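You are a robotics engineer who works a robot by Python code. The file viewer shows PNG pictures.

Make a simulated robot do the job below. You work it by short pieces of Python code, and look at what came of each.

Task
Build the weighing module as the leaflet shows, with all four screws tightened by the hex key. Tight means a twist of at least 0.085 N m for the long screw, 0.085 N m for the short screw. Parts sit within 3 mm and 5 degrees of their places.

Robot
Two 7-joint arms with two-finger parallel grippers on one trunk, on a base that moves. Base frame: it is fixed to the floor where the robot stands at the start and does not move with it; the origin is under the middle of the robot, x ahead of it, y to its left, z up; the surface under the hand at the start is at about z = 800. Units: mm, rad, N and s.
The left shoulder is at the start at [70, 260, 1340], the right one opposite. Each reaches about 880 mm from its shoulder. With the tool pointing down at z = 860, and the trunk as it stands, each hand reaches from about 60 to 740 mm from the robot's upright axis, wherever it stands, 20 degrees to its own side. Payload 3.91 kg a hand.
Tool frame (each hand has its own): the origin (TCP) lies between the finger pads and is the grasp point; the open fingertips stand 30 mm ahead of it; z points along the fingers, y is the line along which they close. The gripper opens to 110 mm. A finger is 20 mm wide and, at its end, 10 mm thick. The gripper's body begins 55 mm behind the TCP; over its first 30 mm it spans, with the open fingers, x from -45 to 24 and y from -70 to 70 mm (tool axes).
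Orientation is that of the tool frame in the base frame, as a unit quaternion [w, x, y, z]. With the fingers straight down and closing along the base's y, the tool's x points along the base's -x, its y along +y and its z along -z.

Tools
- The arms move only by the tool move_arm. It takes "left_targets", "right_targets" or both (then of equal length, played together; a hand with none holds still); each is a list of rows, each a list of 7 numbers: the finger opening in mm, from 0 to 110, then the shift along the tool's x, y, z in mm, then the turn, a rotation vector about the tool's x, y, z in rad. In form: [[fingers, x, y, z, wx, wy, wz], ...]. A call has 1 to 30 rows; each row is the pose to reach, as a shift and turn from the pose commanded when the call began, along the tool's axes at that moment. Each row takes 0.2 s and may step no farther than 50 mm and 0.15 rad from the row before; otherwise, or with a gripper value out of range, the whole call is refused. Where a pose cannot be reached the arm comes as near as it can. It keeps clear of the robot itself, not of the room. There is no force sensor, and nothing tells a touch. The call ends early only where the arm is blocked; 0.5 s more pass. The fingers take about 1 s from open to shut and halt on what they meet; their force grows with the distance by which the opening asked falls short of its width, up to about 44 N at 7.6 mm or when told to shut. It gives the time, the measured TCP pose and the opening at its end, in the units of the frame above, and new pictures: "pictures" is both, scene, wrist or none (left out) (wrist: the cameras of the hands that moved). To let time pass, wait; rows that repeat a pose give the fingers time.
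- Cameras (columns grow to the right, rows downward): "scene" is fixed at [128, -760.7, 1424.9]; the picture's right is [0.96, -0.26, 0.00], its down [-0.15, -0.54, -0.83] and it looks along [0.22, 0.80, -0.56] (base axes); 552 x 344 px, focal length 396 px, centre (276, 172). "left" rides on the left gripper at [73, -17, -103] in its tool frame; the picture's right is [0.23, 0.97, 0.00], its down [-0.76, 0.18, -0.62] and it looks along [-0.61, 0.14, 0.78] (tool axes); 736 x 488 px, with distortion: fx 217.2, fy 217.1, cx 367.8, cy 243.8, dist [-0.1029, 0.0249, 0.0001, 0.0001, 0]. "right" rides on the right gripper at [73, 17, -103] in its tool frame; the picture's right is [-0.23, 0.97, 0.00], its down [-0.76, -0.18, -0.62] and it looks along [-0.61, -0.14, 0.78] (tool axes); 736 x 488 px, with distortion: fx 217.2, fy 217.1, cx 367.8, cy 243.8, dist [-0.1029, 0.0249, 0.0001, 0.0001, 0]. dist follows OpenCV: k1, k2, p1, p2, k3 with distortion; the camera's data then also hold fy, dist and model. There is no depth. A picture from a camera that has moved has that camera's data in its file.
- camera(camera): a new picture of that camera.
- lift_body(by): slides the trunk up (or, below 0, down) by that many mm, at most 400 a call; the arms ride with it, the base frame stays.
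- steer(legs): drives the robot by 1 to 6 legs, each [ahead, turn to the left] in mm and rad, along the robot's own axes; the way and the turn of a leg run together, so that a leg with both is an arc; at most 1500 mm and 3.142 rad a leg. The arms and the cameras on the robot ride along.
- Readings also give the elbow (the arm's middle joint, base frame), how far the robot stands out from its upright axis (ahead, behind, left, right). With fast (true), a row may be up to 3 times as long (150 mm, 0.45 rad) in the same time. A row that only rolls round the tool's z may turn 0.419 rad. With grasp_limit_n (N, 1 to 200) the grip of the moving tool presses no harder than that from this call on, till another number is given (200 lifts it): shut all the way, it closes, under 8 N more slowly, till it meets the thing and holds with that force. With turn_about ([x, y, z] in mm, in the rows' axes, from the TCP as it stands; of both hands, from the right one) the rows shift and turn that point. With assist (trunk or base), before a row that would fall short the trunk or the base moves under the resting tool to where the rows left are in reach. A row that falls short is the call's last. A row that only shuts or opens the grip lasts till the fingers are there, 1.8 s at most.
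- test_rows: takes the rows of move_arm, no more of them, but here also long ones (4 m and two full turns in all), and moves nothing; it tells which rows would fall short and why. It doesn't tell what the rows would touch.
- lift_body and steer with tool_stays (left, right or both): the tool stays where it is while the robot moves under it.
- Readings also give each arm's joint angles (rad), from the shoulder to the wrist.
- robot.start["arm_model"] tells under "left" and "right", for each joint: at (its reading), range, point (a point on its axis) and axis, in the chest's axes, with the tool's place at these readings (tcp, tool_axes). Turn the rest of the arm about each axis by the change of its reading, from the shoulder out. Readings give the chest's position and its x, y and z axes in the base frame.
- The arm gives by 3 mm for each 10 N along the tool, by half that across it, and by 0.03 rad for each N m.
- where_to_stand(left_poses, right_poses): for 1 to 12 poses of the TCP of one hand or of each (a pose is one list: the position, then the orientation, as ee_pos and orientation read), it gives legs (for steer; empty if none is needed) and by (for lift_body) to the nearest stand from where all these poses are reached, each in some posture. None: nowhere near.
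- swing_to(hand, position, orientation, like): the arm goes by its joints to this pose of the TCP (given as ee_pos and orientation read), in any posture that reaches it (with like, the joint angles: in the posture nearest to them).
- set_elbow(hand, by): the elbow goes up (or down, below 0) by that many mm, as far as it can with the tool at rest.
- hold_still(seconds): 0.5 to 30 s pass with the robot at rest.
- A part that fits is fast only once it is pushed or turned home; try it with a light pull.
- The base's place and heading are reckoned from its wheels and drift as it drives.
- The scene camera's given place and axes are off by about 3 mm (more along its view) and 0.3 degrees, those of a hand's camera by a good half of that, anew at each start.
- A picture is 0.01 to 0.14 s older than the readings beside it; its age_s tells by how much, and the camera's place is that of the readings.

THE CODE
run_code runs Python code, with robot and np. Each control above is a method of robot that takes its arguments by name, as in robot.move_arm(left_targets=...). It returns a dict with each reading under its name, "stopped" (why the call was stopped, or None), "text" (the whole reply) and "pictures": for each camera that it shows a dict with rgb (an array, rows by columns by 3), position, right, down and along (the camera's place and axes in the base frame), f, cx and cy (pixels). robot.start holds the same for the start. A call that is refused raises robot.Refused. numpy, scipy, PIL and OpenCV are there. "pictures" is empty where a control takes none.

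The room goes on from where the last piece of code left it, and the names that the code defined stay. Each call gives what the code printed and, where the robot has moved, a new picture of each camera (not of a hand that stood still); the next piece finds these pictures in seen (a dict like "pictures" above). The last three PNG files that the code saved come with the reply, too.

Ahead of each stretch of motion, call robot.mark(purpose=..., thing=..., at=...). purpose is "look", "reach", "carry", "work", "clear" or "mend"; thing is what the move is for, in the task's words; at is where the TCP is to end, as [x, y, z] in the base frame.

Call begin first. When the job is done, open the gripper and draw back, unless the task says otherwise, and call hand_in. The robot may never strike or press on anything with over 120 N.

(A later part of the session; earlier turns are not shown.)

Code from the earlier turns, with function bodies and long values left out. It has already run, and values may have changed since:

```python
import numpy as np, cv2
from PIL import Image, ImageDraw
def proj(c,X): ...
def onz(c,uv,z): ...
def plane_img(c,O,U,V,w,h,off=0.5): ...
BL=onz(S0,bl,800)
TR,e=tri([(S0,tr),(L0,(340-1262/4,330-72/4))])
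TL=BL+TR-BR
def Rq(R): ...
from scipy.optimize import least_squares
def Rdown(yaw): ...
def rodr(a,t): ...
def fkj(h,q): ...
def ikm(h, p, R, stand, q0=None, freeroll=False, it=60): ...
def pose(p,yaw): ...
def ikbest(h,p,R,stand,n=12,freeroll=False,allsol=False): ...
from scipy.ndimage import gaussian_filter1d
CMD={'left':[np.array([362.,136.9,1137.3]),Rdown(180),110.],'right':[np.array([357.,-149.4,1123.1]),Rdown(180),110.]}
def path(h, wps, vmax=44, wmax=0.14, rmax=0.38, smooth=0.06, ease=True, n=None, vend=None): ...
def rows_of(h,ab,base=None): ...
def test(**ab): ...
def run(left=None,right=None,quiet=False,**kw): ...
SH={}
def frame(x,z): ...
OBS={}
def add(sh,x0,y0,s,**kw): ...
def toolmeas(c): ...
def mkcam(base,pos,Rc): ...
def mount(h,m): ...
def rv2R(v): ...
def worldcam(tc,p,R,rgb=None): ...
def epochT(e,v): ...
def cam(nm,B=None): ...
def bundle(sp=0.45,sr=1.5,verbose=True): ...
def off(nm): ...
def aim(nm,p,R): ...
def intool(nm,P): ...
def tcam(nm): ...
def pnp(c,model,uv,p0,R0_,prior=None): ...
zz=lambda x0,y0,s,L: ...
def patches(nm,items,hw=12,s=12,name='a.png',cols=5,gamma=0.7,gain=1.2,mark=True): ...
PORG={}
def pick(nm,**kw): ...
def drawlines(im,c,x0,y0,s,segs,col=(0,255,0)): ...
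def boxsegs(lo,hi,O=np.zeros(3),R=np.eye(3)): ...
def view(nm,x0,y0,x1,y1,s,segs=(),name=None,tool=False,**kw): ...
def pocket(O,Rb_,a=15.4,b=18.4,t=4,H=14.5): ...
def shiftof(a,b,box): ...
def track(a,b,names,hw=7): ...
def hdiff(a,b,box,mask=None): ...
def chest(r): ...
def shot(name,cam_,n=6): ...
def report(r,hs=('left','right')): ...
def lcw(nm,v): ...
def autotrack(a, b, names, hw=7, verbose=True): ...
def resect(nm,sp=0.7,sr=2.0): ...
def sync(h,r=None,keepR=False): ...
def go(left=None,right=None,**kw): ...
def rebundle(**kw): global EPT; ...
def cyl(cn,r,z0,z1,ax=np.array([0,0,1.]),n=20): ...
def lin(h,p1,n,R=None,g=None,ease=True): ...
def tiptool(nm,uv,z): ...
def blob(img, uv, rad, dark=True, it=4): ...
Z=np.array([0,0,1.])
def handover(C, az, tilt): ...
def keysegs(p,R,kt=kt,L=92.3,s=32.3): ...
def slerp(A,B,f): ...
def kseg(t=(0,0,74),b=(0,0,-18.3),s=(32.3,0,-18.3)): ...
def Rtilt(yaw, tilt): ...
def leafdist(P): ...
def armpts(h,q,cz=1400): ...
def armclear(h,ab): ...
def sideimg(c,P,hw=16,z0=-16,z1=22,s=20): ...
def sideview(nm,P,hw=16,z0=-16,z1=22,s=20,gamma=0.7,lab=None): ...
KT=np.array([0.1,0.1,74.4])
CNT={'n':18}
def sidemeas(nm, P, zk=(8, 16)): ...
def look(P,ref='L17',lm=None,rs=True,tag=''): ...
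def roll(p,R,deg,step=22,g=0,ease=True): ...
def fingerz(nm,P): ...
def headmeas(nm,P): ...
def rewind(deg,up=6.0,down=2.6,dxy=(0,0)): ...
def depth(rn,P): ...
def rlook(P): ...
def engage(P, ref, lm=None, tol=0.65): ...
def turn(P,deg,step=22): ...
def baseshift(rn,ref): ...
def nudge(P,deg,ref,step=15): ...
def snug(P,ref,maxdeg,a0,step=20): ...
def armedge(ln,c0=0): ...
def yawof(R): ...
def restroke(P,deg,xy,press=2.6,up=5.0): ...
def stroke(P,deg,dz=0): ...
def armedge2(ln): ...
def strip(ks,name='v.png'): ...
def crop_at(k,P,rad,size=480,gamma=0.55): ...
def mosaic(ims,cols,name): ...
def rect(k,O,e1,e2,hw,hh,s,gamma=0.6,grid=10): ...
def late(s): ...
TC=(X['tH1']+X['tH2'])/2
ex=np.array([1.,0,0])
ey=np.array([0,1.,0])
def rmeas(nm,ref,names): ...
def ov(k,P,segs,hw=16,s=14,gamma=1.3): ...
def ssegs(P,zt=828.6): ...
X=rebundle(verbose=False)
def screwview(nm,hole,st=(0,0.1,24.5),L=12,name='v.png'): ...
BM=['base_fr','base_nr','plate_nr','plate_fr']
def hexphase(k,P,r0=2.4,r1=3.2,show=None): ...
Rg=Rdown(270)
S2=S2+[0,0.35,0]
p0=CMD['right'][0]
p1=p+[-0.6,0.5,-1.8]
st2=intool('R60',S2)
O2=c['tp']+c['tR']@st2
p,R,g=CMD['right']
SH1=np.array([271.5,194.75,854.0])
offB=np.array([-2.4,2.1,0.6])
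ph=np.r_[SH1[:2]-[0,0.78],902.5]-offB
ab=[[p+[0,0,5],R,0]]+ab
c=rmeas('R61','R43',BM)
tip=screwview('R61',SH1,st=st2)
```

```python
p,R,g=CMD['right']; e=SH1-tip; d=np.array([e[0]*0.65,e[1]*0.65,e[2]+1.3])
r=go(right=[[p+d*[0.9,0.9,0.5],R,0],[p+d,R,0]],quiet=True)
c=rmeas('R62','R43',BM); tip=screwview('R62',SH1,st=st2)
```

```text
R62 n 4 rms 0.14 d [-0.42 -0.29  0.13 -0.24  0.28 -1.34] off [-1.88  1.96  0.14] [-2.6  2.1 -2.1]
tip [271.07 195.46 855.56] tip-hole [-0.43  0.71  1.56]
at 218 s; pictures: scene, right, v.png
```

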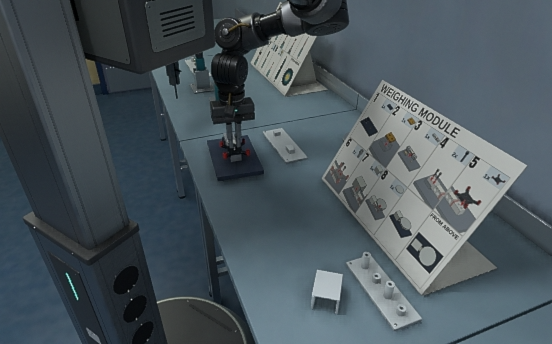

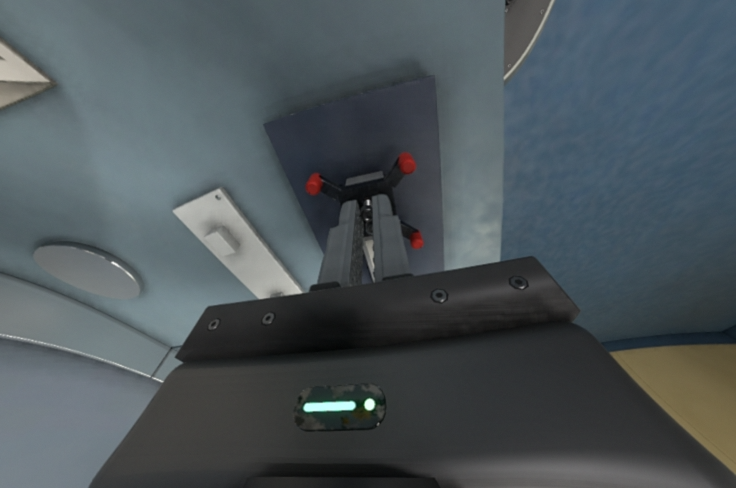

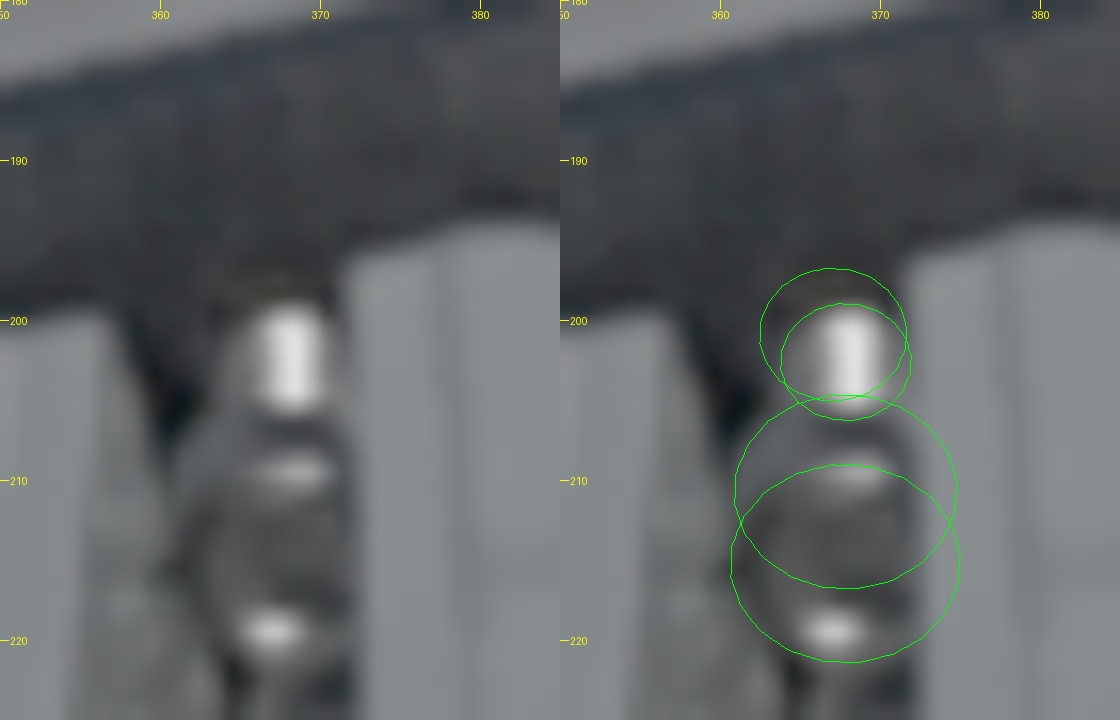

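```python
p,R,g=CMD['right']
r=go(right=[[p+[0.3,-0.55,-1.0],R,0],[p+[0.3,-0.55,-4.2],R,0]],quiet=True)
c=rmeas('R63','R43',BM); tip=screwview('R63',SH1,st=st2)
if tip[2]<852.3:
    p,R,g=CMD['right']; e=np.r_[X['tH1'][:2],845.6]-tip; d=np.array([e[0]*0.6,e[1]*0.6,e[2]])
    r=go(right=[[p+d*f,R,0] for f in (0.6,1.0)])
    c=rmeas('R64','R43',BM); tip=screwview('R64',SH1,st=st2); print(tip-X['tH1'])
```

```text
R63 n 4 rms 0.19 d [-0.91  1.19  0.28  0.72  0.7  -0.33] off [-1.85  1.48 -0.14] [-1.4  2.3 -2.7]
tip [271.39 194.49 851.07] tip-hole [-0.11 -0.26 -2.93]
right t=219.6 pos [271.2  193.49 888.  ] dev [-2.34  1.02 -0.31] rot(mrad) [-2.8  0.  -0.1] grip 8.8 q [ 1.16  0.02 -2.01  1.75 -1.2  -0.48  2.45] chest z 1399.0
R64 n 4 rms 0.17 d [ 0.23  0.31 -0.01  0.28 -0.25 -0.96] off [-1.71  1.63  0.4 ] [-1.9  0.5 -2.3]
tip [271.72 194.8  846.14] tip-hole [ 0.22  0.05 -7.86]
[0.16 0.01 0.06]
at 220 s; pictures: scene, right, v.png
```

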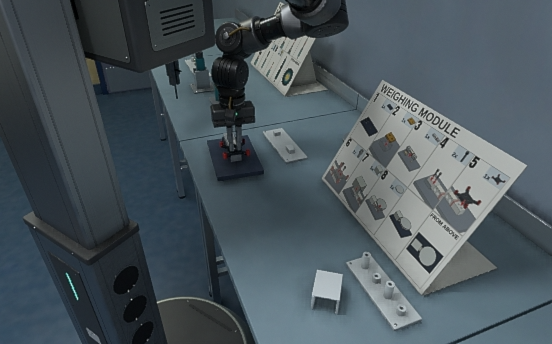

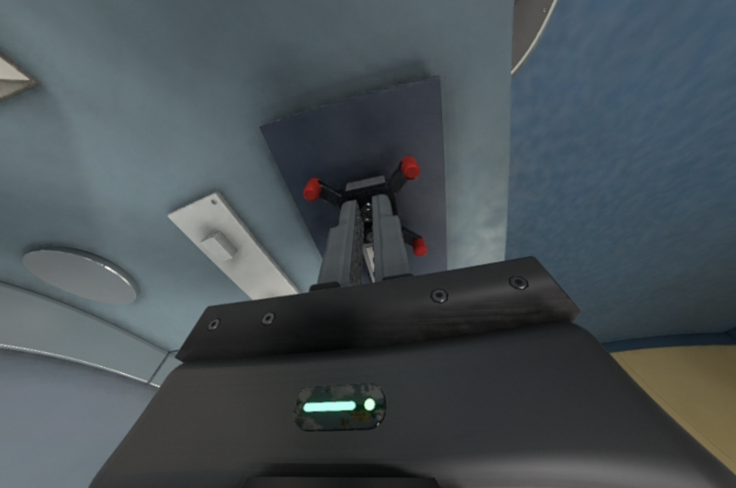

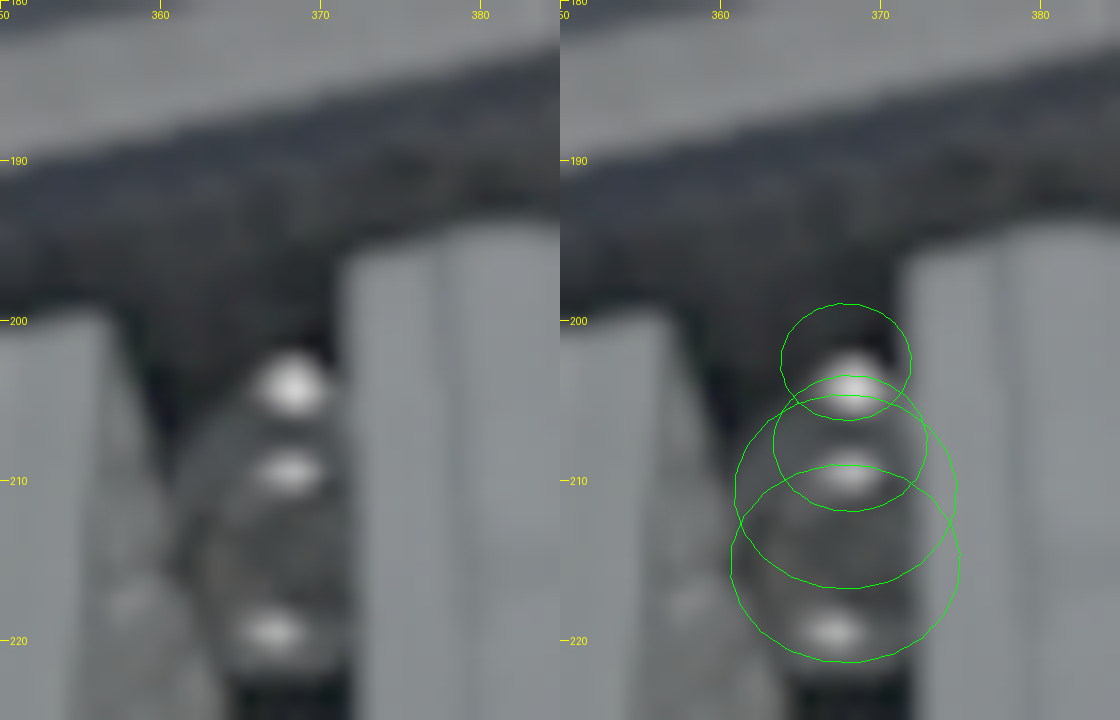

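```python
p,R,g=CMD['right']
robot.mark(purpose="clear",thing="second short screw",at=(p+[0,0,26]).round(1).tolist())
r=go(right=[[p+[0,0,-0.5],R,0],[p+[0,0,-0.5],R,22],[p+[0,0,9],R,22],[p+[0,0,26],R,22]],quiet=True)
c=rmeas('R65','R43',BM)
HS1=np.array([271.65,194.75,864.1]); HS2=np.array([271.7,212.65,864.1])
view('R65',345,180,395,235,14,segs=cyl(HS2,4.8,-6,0)+cyl(HS1,4.8,-6,0),gamma=0.6,name='v.png')
PAN=np.array([680,240,803.])
ims=[rect(k,PAN,ex,ey,80,80,3.2,gamma=1,grid=20) for k in ['R40','R41','R49','R65','L0','R0']]
mosaic(ims,3,'r.png')
```

```text
R65 n 4 rms 0.12 d [-0.6   1.25  0.56  0.81  0.15 -0.54] off [-2.22  2.34 -0.06] [-0.7  1.4 -2.9]
at 221 s; pictures: scene, right, v.png, r.png
```

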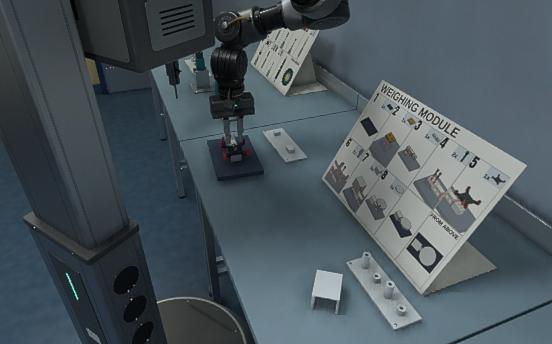

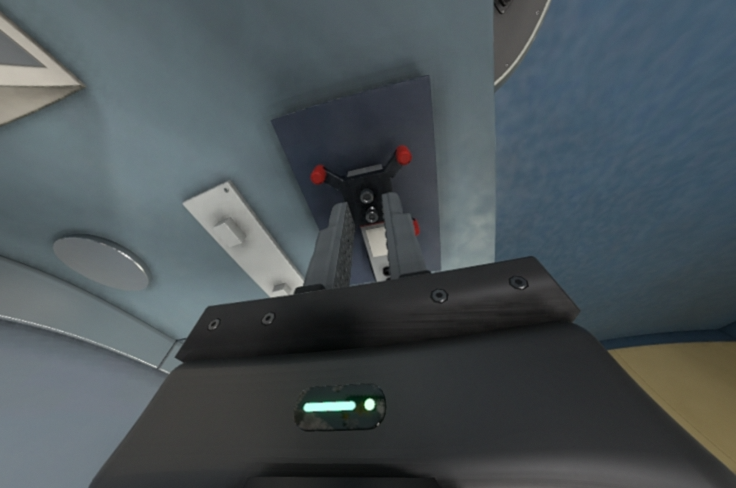

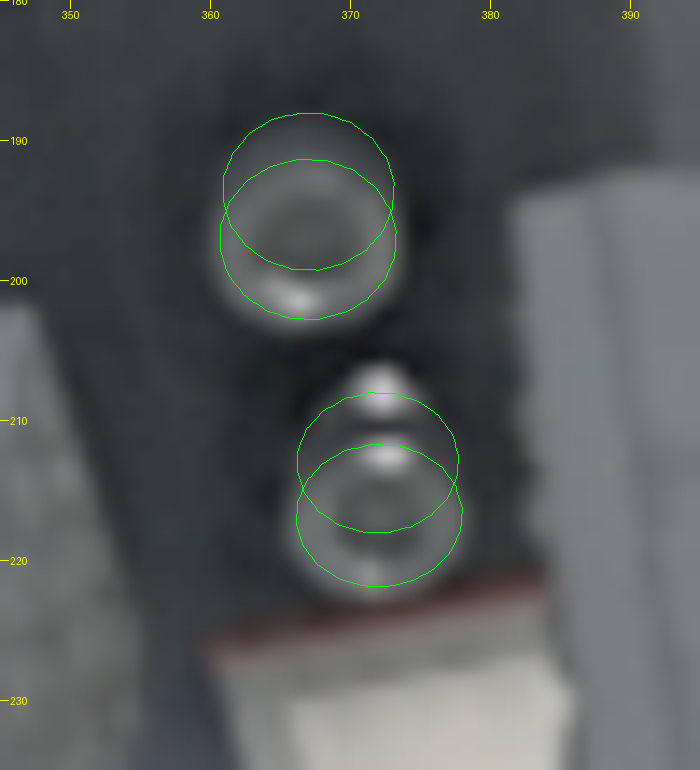

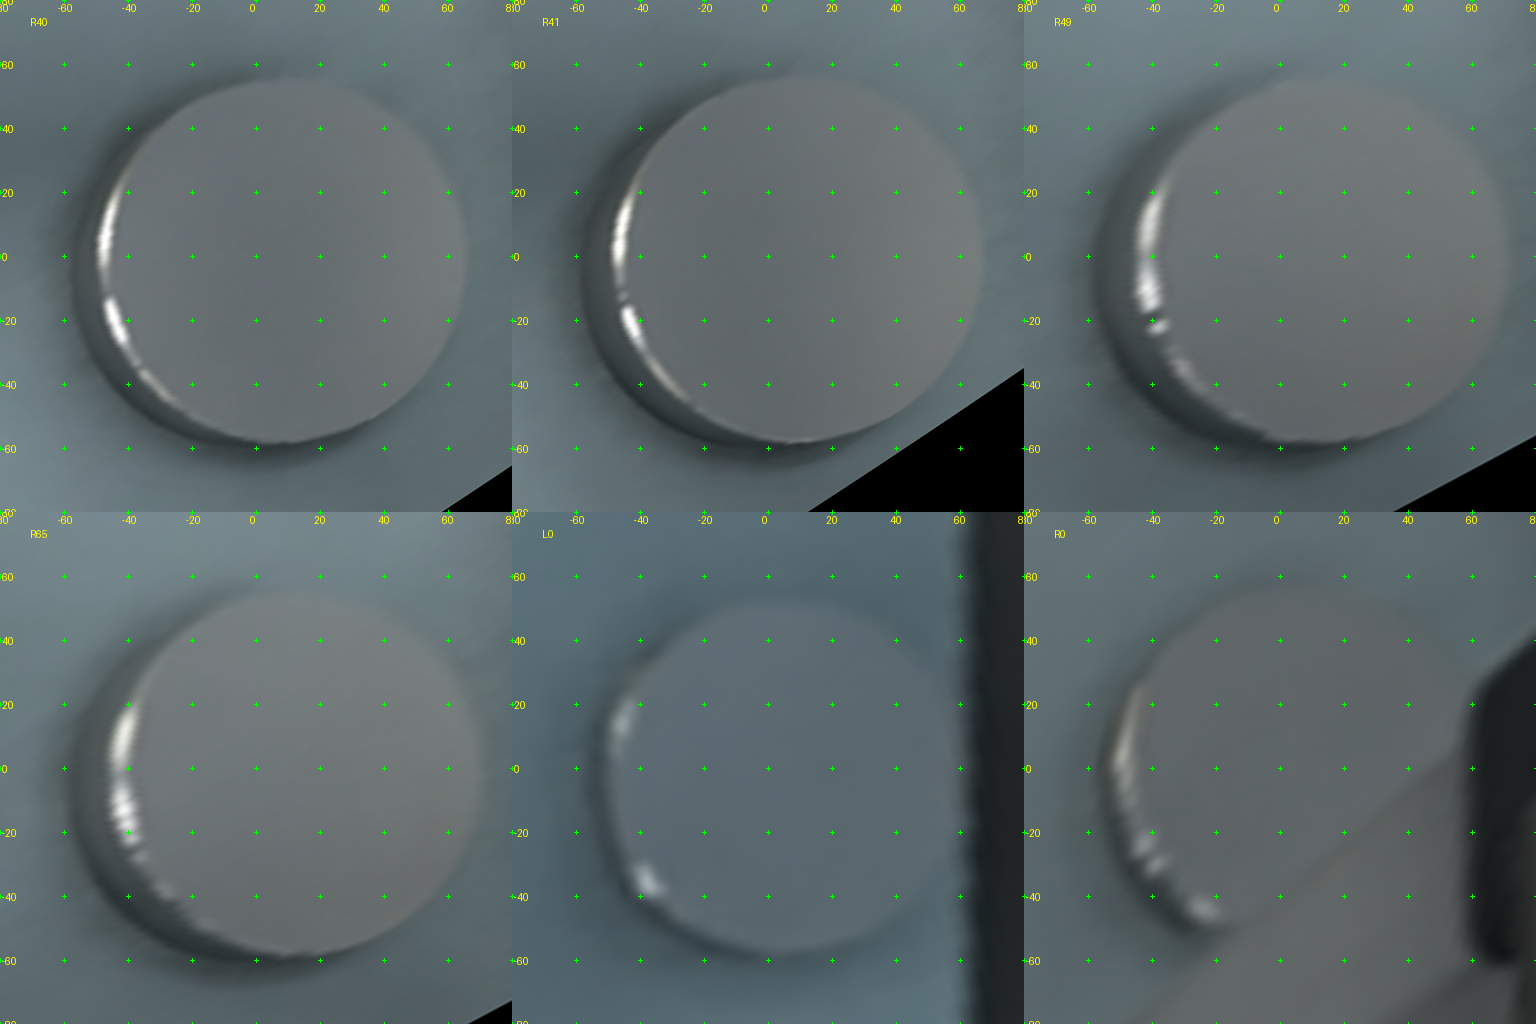

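```python
def rimpts(k,C,r,angs,win=4,s=5):
    c=cam(k); G=cv2.GaussianBlur(c['rgb'].astype(np.float32),(0,0),0.5); out=[]
    for a in angs:
        rs=np.arange(r-win,r+win,1/s); pr=[]
        for da in (-2,-1,0,1,2):
            t=np.radians(a+da); P_=np.array(C)+np.outer(rs,[np.cos(t),np.sin(t),0]); uv=proj(c,P_)
            if uv.min()<2 or uv[:,0].max()>733 or uv[:,1].max()>485: break
            pr.append(cv2.remap(G,np.float32([uv[:,0]-0.5]),np.float32([uv[:,1]-0.5]),cv2.INTER_LINEAR)[0])
        if len(pr)<5: continue
        pr=np.mean(pr,0); g=np.linalg.norm(gaussian_filter1d(pr,2,axis=0,order=1),axis=1); i=np.argmax(g)
        if 2<i<len(rs)-3: t=np.radians(a); out.append(proj(c,np.array(C)+rs[i]*np.array([np.cos(t),np.sin(t),0])))
    return np.array(out)
x=np.array([678,235.5,810.5,54.0]); ks=['R40','R41','R42','R43','R48','R49','R57','R65','L0','R0']
for it in range(3):
    U={}
    for k in ks:
        v=x[:2]-cam(k)['position'][:2]; b0=np.degrees(np.arctan2(v[1],v[0])); angs=np.arange(b0-96,b0+97,6)
        if k=='R0': angs=angs[angs>b0+10]
        U[k]=rimpts(k,x[:3],x[3],angs,win=5-it)
    def f(x): return np.concatenate([np.linalg.norm(np.array([onz(cam(k),u,x[2]) for u in U[k]])[:,:2]-x[:2],axis=1)-x[3] for k in ks if len(U[k])])
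    s=least_squares(f,x,loss='soft_l1',f_scale=0.4); x=s.x; print(x.round(2),np.std(s.fun).round(2))
for k in ks:
    if len(U[k])>8:
        P_=np.array([onz(cam(k),u,x[2]) for u in U[k]])[:,:2]; s=least_squares(lambda y:np.linalg.norm(P_-y[:2],axis=1)-y[2],x[[0,1,3]],loss='soft_l1',f_scale=0.4); print(k,s.x.round(1),len(P_))
PANF=x.copy()
mosaic([crop_at(k,x[:3]-[0,0,4],65,size=700,gamma=0.8) for k in ['R41','R48']],2,'v.png')
```

```text
[678.55 235.   810.47  54.13] 1.04
[678.49 234.99 810.52  54.07] 0.99
[678.35 234.94 810.61  54.04] 0.87
R40 [677.9 235.   54. ] 33
R41 [677.1 234.9  53.8] 33
R42 [677.7 235.   54. ] 33
R43 [677.2 234.1  55.3] 24
R48 [677.3 234.   55.6] 22
R49 [678.4 235.   54.4] 33
R57 [679.1 234.9  54.1] 33
R65 [677.9 234.4  54.4] 33
L0 [680.9 235.9  53.2] 33
R0 [680.8 231.7  57.3] 15
at 221 s; pictures: v.png
```

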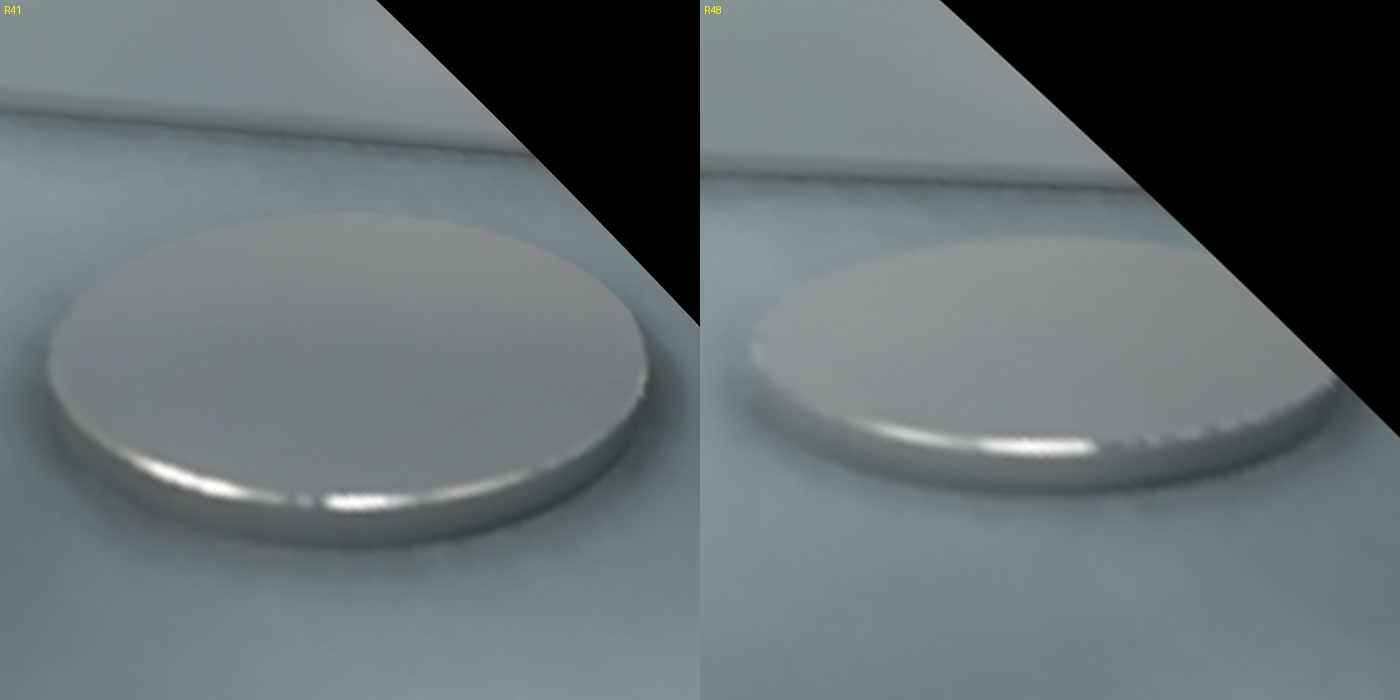

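```python
print(TL,TR,BL)
U_=(TR-TL); V_=(BL-TL); nU,nV=np.linalg.norm(U_),np.linalg.norm(V_); U_=U_/nU; V_=V_/nV; print(nU,nV,U_@V_)
def leaf(k,u0,u1,v0,v1,s,gamma=1):
    im=plane_img(cam(k),TL+U_*u0+V_*v0,U_/s,V_/s,int((u1-u0)*s),int((v1-v0)*s)); im=Image.fromarray((255*(im/255.)**gamma).astype(np.uint8)); ImageDraw.Draw(im).text((4,4),k,fill=(255,0,0)); return im
mosaic([leaf(k,0,nU,nV*0.45,nV,1.7) for k in ['R10','R20','R50','R51']],2,'v.png')
CC=np.mean([X[k] for k in ('cov_nl','cov_fl','cov_fr','cov_nr')],0); print(CC)
mosaic([crop_at(k,CC-[0,0,18],50,size=500,gamma=0.7) for k in ['R58','R59','S0','R20','R50','R29']],3,'r.png')
```

```text
[ 632.    86.9 1065.1] [ 679.25 -336.29 1065.1 ] [486.57  71.85 800.  ]
425.8206245140181 302.74207034400905 -0.003911207827419835
[ 353.12 -306.57  840.09]
at 221 s; pictures: v.png, r.png
```

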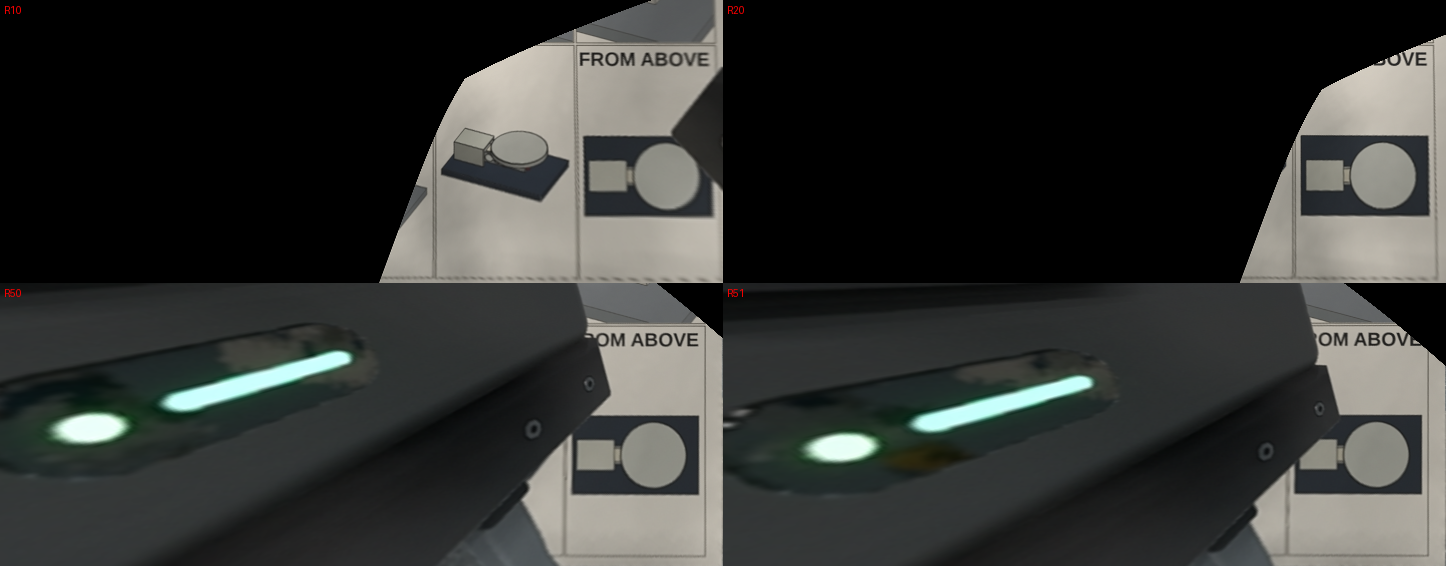

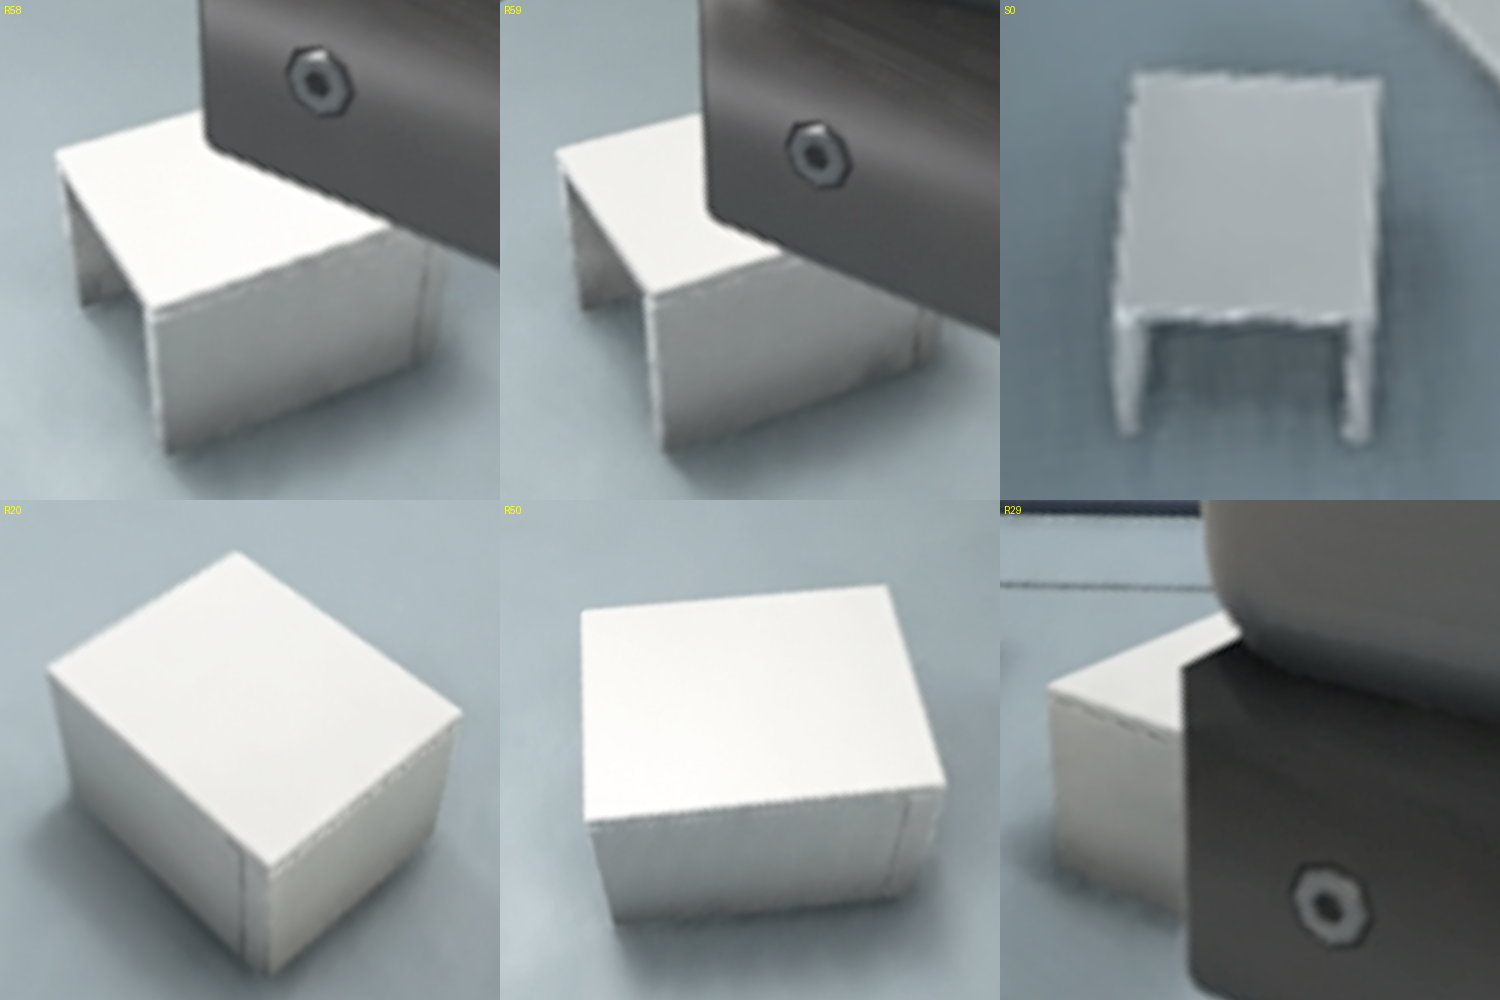

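```python
mosaic([leaf(k,330,426,205,275,8) for k in ['R20','R21']],2,'v.png')
ca=(X['cov_nl']+X['cov_fl']-X['cov_fr']-X['cov_nr'])/2; ca[2]=0; print(np.linalg.norm(ca)); ca/=np.linalg.norm(ca); cb=np.array([ca[1],-ca[0],0]); print(np.degrees(np.arctan2(ca[1],ca[0])),[(((X[k]-CC)@cb).round(1),((X[k]-CC)@ca).round(1)) for k in ('cov_nl','cov_fl','cov_fr','cov_nr')])
ims=[rect(k,CC-ca*30.8-[0,0,20],cb,Z,32,26,10,gamma=1,grid=5) for k in ['R58','R59','S0']]+[rect(k,CC+cb*24.8-[0,0,20],ca,Z,36,26,9,gamma=1,grid=5) for k in ['R50','R20']]
mosaic(ims,3,'r.png')
for k in X:
    if k.startswith('pk'): print(k,X[k].round(1))
```

```text
61.69028376622266
61.37154984736304 [(np.float64(-24.8), np.float64(30.9)), (np.float64(24.8), np.float64(30.8)), (np.float64(24.8), np.float64(-30.9)), (np.float64(-24.8), np.float64(-30.8))]
pk_fl [290.1 324.6 831.1]
pk_flb [290.3 324.2 818.4]
pk_fr [292.1 282.7 832.5]
pk_frb [292.1 282.8 819. ]
pk_inl [254.3 319.9 831.3]
pk_inr [255.9 282.7 832.2]
pk_h1 [271.7 291.6 817.5]
pk_onr [252.2 282.8 832. ]
pk_onrb [252.3 282.6 817.6]
at 221 s; pictures: v.png, r.png
```

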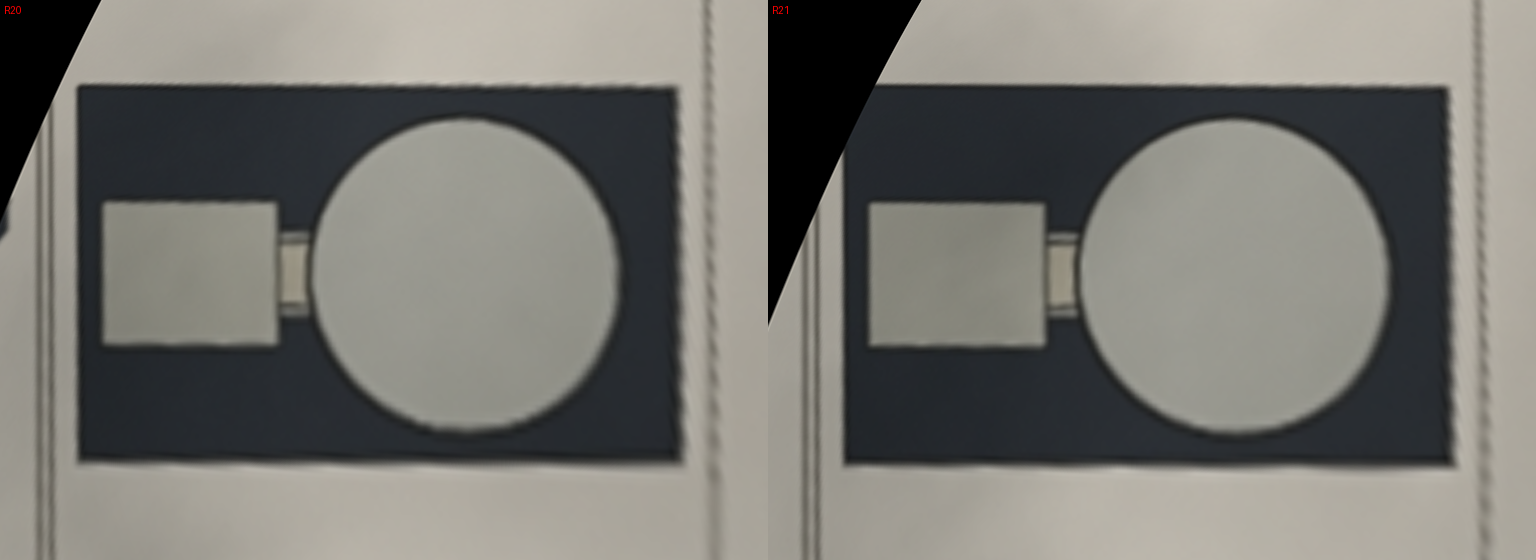

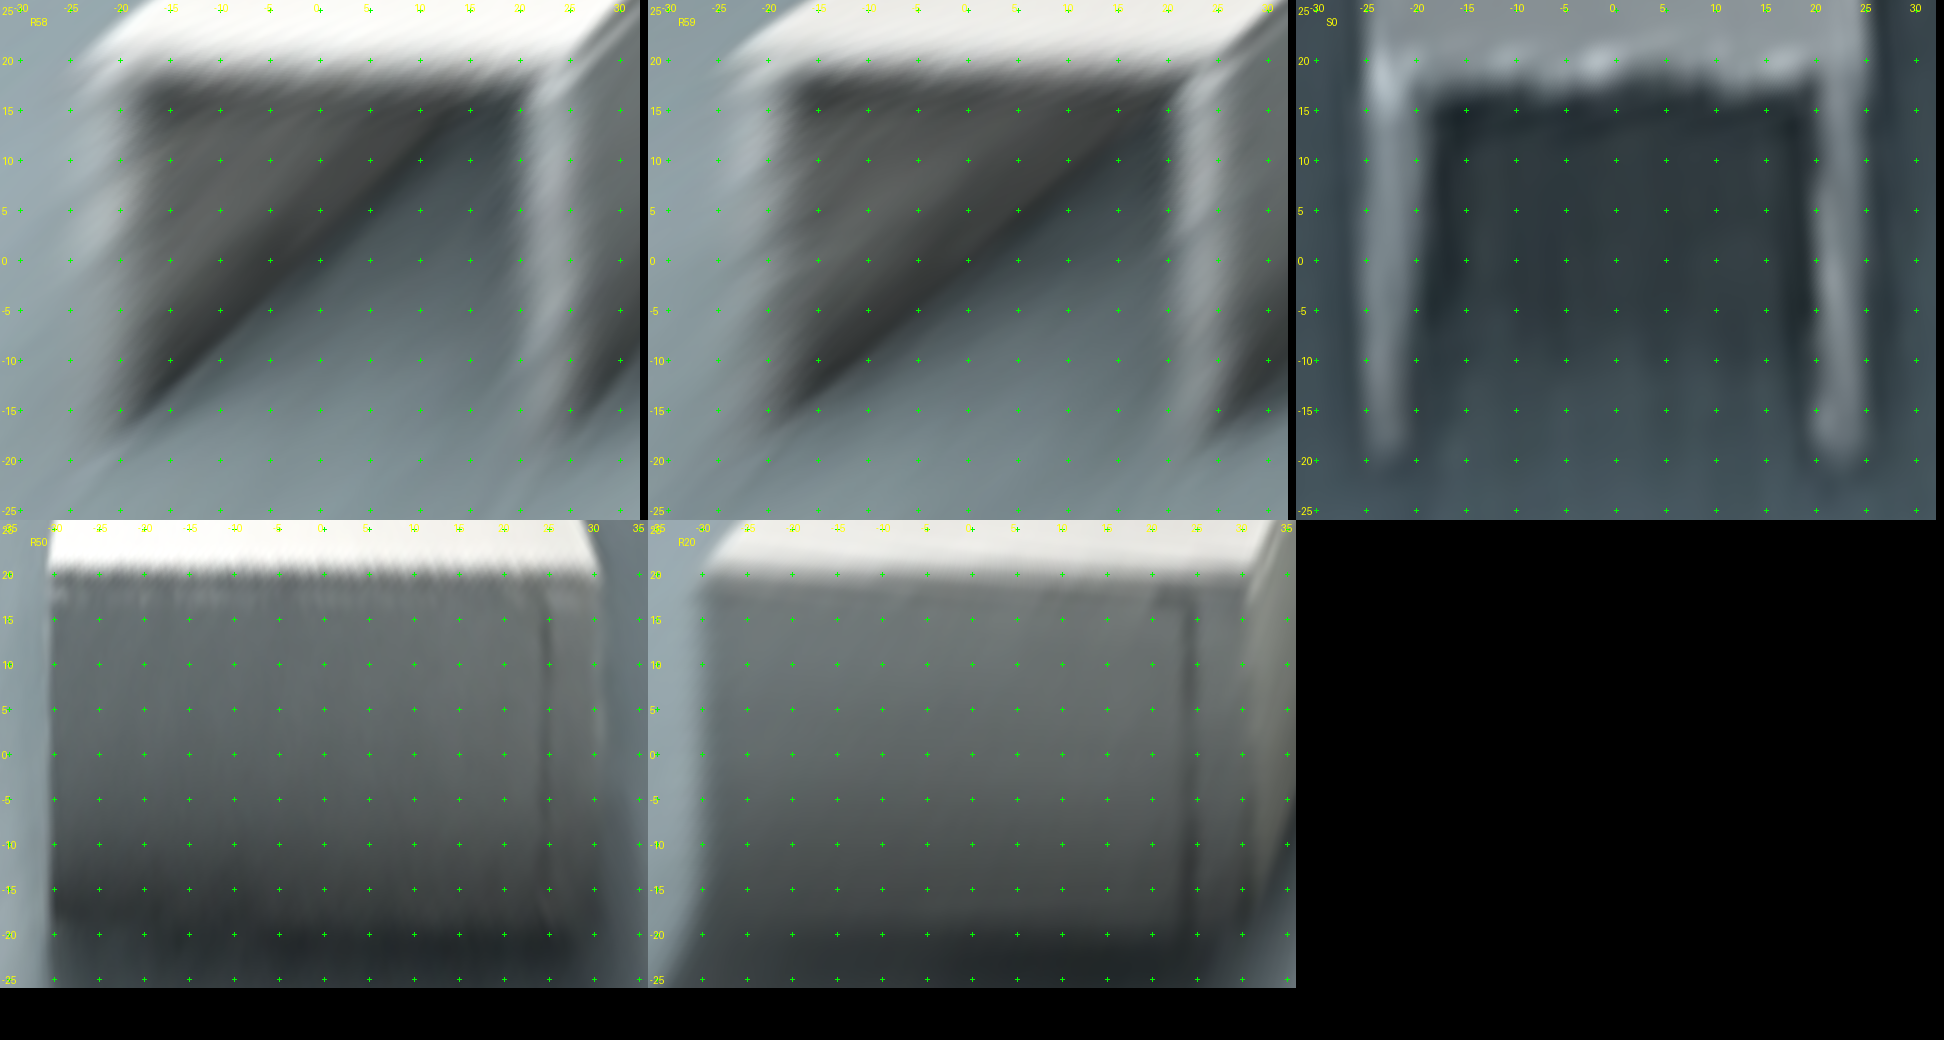

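```python
Rc=Rdown(241.4); PC=np.r_[CC[:2],848.0]; offC=np.array([-2.5,1.0,-0.5])
robot.mark(purpose="reach",thing="inner short screw, with the hex key",at=[271.7,212.6,940.0])
Rg=Rdown(270)
ar=path('right',[((335,165,925),Rg,26),((400,100,925),Rdown(267),34),((440,-60,922),Rdown(258),46),((415,-230,918),Rdown(248),58),(PC+[14,16,62]-offC,Rdown(242),64),(PC+[0,0,36]-offC,Rc,64)],vmax=44,rmax=0.14,smooth=0.05)
pl,Rl,_=CMD['left']; al=roll(pl,Rl,-94,step=23.5)
save=CMD['left']; CMD['left']=al[-1]
ph=np.r_[HS2[:2],864.1+74.4+4.5]-[0.6,-0.2,1.0]
al2=path('left',[(pl*0.5+ph*0.5+[0,0,15],Rdown(45+65),0),(ph+[-6,9,34],Rdown(45+125),0),(ph+[0,0,14],Rdown(186),0),(ph,Rdown(186),0)],rmax=0.14,vmax=30,smooth=0.05)
CMD['left']=save; al+=al2
print(len(ar),len(al),yawof(Rl),armclear('right',ar))
n=max(len(al),len(ar)); print(test(left=al+[al[-1]]*(n-len(al)),right=ar+[ar[-1]]*(n-len(ar)))['text'][:400])
print([ (round(np.linalg.norm(a[0][:2]-b[0][:2]))) for a,b in zip(al,ar)])
```

```text
16 24 -48.96622245633207 (116, array([ 0.38,  1.47, -2.01,  2.15,  0.08, -0.67,  1.21]), array([ 479., -423., 1335.]), array([ 387., -344., 1135.]))
every row is in reach
[276, 313, 353, 395, 427, 451, 476, 499, 520, 539, 559, 579, 593, 603, 603, 595]
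at 221 s; pictures: scene
```

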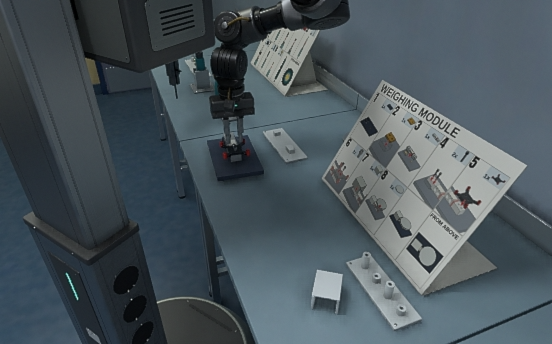

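```python
r=go(left=al,right=ar)
shot('L100','left',4); shot('R66','right',4)
SPW=np.array([271.6,203.75,0])
for k,(sx,sy) in dict(qnr=(-1,-1),qnl=(-1,1),qfl=(1,1),qfr=(1,-1)).items(): X[k]=np.array([SPW[0]+31.7*sx,SPW[1]+31.7*sy,862.4])
X['hs1']=HS1.copy(); X['hs2']=HS2.copy()
patches('L100',['base_nl','base_fr','base_nr','base_fl','LCa','qnr','qnl','qfr','qfl','hs1','hs2','hd3','hd4','LCb','plate_nr'],hw=14,s=10,name='a.png')
```

```text
left t=226.4 pos [270.96 212.99 945.  ] dev [-0.14  0.14  3.  ] rot(mrad) [-5.9 -2.3 -1.6] grip 4.4 q [ 1.33 -0.13 -2.01  1.75 -1.21 -0.31  2.83] chest z 1395.9
right t=226.4 pos [ 351.74 -306.55  885.8 ] dev [-3.88  1.02  1.3 ] rot(mrad) [-1.   1.7 -4. ] grip 63.9 q [ 0.48  1.47 -2.14  2.17  0.11 -0.69  1.21] chest z 1395.9
at 226 s; pictures: scene, right, left, a.png
```

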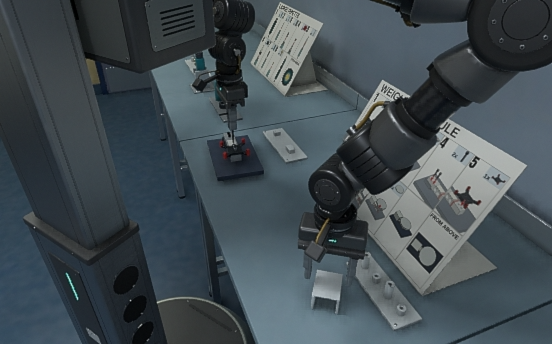

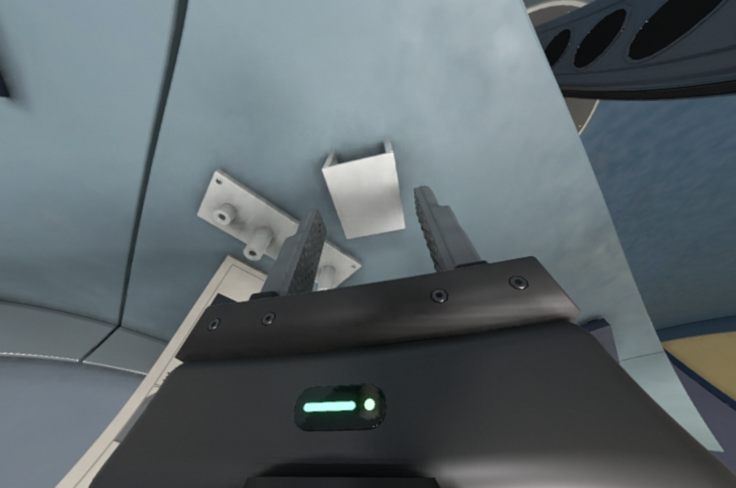

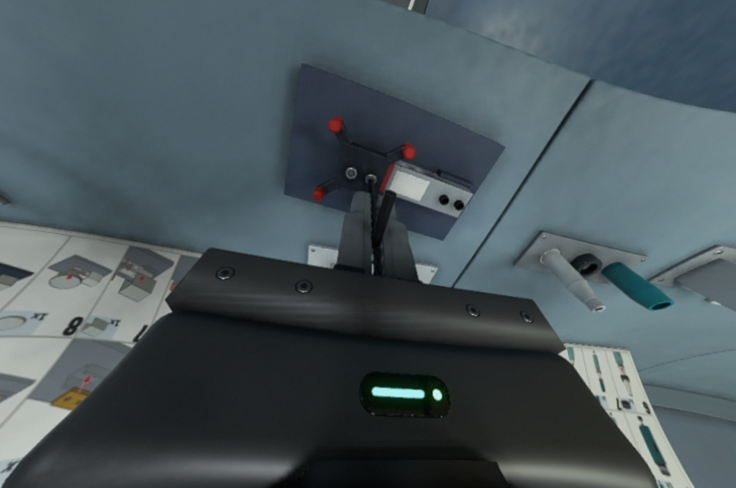

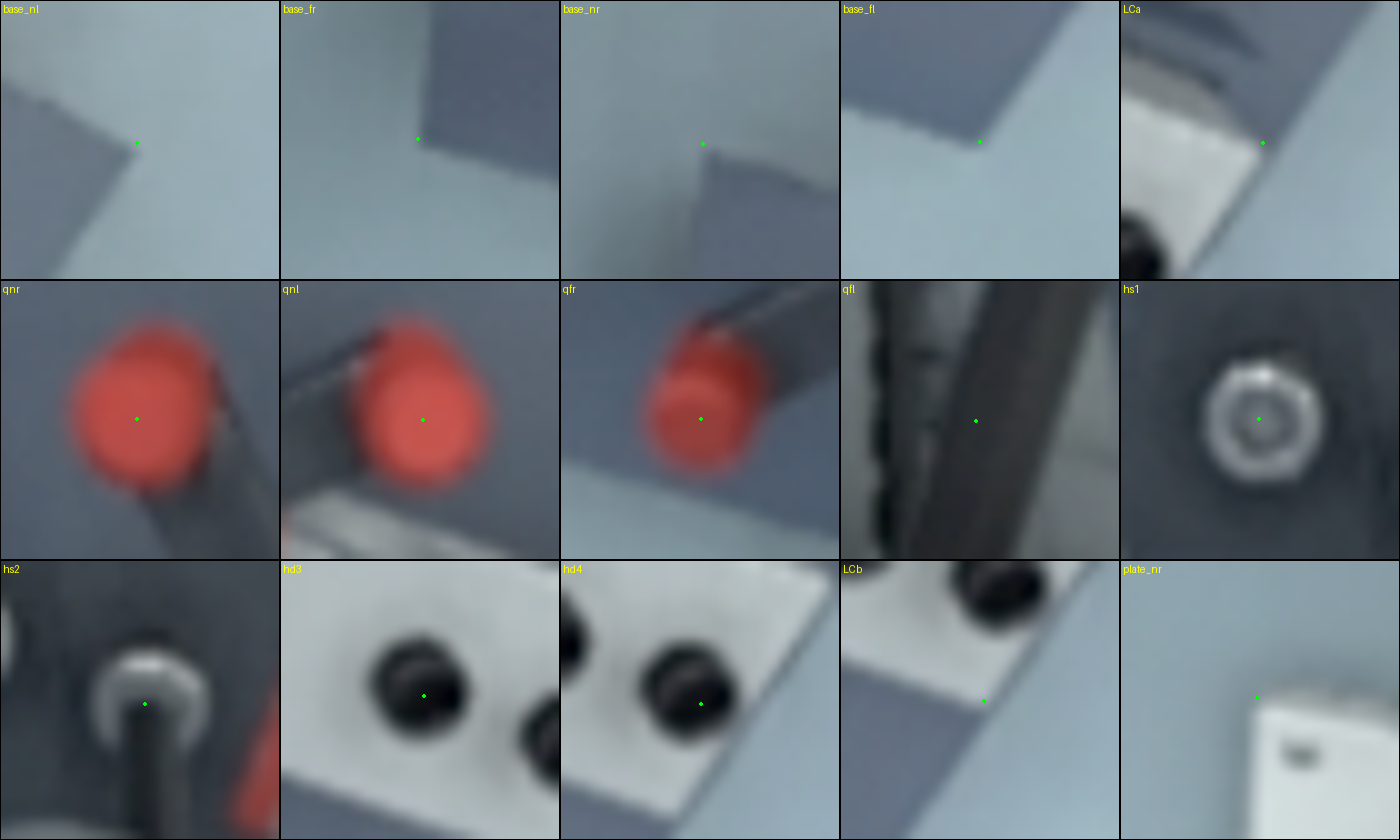

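```python
pick('L100',base_nl=(139,152),base_fr=(419,147),base_nr=(705,148),base_fl=(980,151),LCa=(1264,151),LCb=(985,711),plate_nr=(1255,705))
resect('L100'); c=cam('L100')
org,s_=PORG['L100']
def pk(k,x,y): return (org[k][0]+x/s_,org[k][1]+y/s_)
for k,xy,z in (('qnr',(134,425),862.4),('qnl',(425,427),862.4),('qfr',(697,422),862.4),('hs1',(1263,425),864.0),('hs2',(150,708),864.0)):
    u=pk(k,*xy); P_=onz(c,u,z); print(k,P_.round(2),X[k].round(2))
    if k[0]=='q': X[k]=P_; OBS[('L100',k)]=u
print('tip',c['tp']+c['tR']@KT,'tip-head',c['tp']+c['tR']@KT-HS2, yawof(c['tR']),armedge2('L100'))
def keyview(nm,P,name='v.png',ret=False):
    c=cam(nm); tp=c['tp']+c['tR']@KT
    segs=cyl(P,4.8,0,0)+cyl(tp,2.7,0,0,c['tR'][:,2])
    ims=[view(nm,357,166,385,194,16,gamma=0.8),view(nm,357,166,385,194,16,gamma=0.8,segs=segs)]
    if ret: return ims
    mosaic(ims,2,name)
keyview('L100',HS2)
```

```text
L100 n 7 rms 0.13 d [-0.37 -0.23 -0.67 -0.43  0.93  1.17] off [-0.55 -0.16  1.87] [-5.8 -0.5  1.4]
qnr [239.9  171.71 862.4 ] [239.9  172.05 862.4 ]
qnl [239.76 235.34 862.4 ] [239.9  235.45 862.4 ]
qfr [302.93 171.61 862.4 ] [303.3  172.05 862.4 ]
hs1 [271.4  194.97 864.  ] [271.65 194.75 864.1 ]
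hs2 [271.21 212.86 864.  ] [271.7  212.65 864.1 ]
tip [270.48 212.35 869.47] tip-head [-1.22 -0.3   5.37] -173.92012440368688 0.5
at 226 s; pictures: v.png
```

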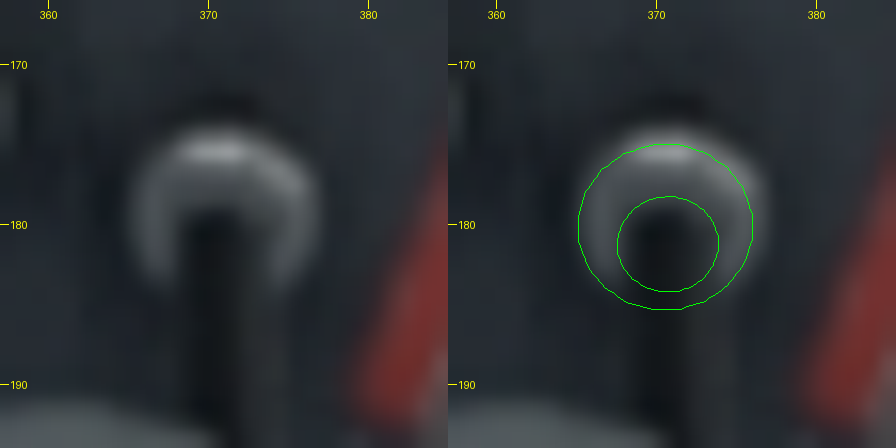

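```python
HS2=np.array([271.5,212.8,864.0]); HS1=np.array([271.5,194.9,864.0])
LS=['base_nl','base_fr','base_nr','base_fl','LCa','LCb','qnr','qnl','qfr']
CNT['n']=100
def llook(P,ref='L100'):
    n=CNT['n']=CNT['n']+1; ln='L%d'%n; shot(ln,'left',4); autotrack(ref,ln,LS,verbose=False); resect(ln); c=cam(ln); e=c['tp']+c['tR']@KT-P
    print('   tip-head',e.round(2),'yaw %.1f'%yawof(c['tR']),'grip',SH[ln]['g'],'arm',armedge2(ln)); return ln,e
robot.mark(purpose="work",thing="inner short screw, hex key",at=[271.5,212.8,935.5])
p,R,g=CMD['left']; d=np.array([0.8,0.4,-3.9])
go(left=[[p+d*[0.9,0.9,0.5],R,0],[p+d,R,0]],quiet=True)
ln,e=llook(HS2); keyview(ln,HS2)
```

```text
L101 n 9 rms 0.14 d [ 0.43  0.05 -0.21  0.51 -0.6   1.61] off [-0.46 -0.15  1.52] [-5.5 -0.8  0.9]
   tip-head [-0.11 -0.03  1.22] yaw -173.9 grip 4.4 arm 0.5
at 227 s; pictures: scene, left, v.png
```

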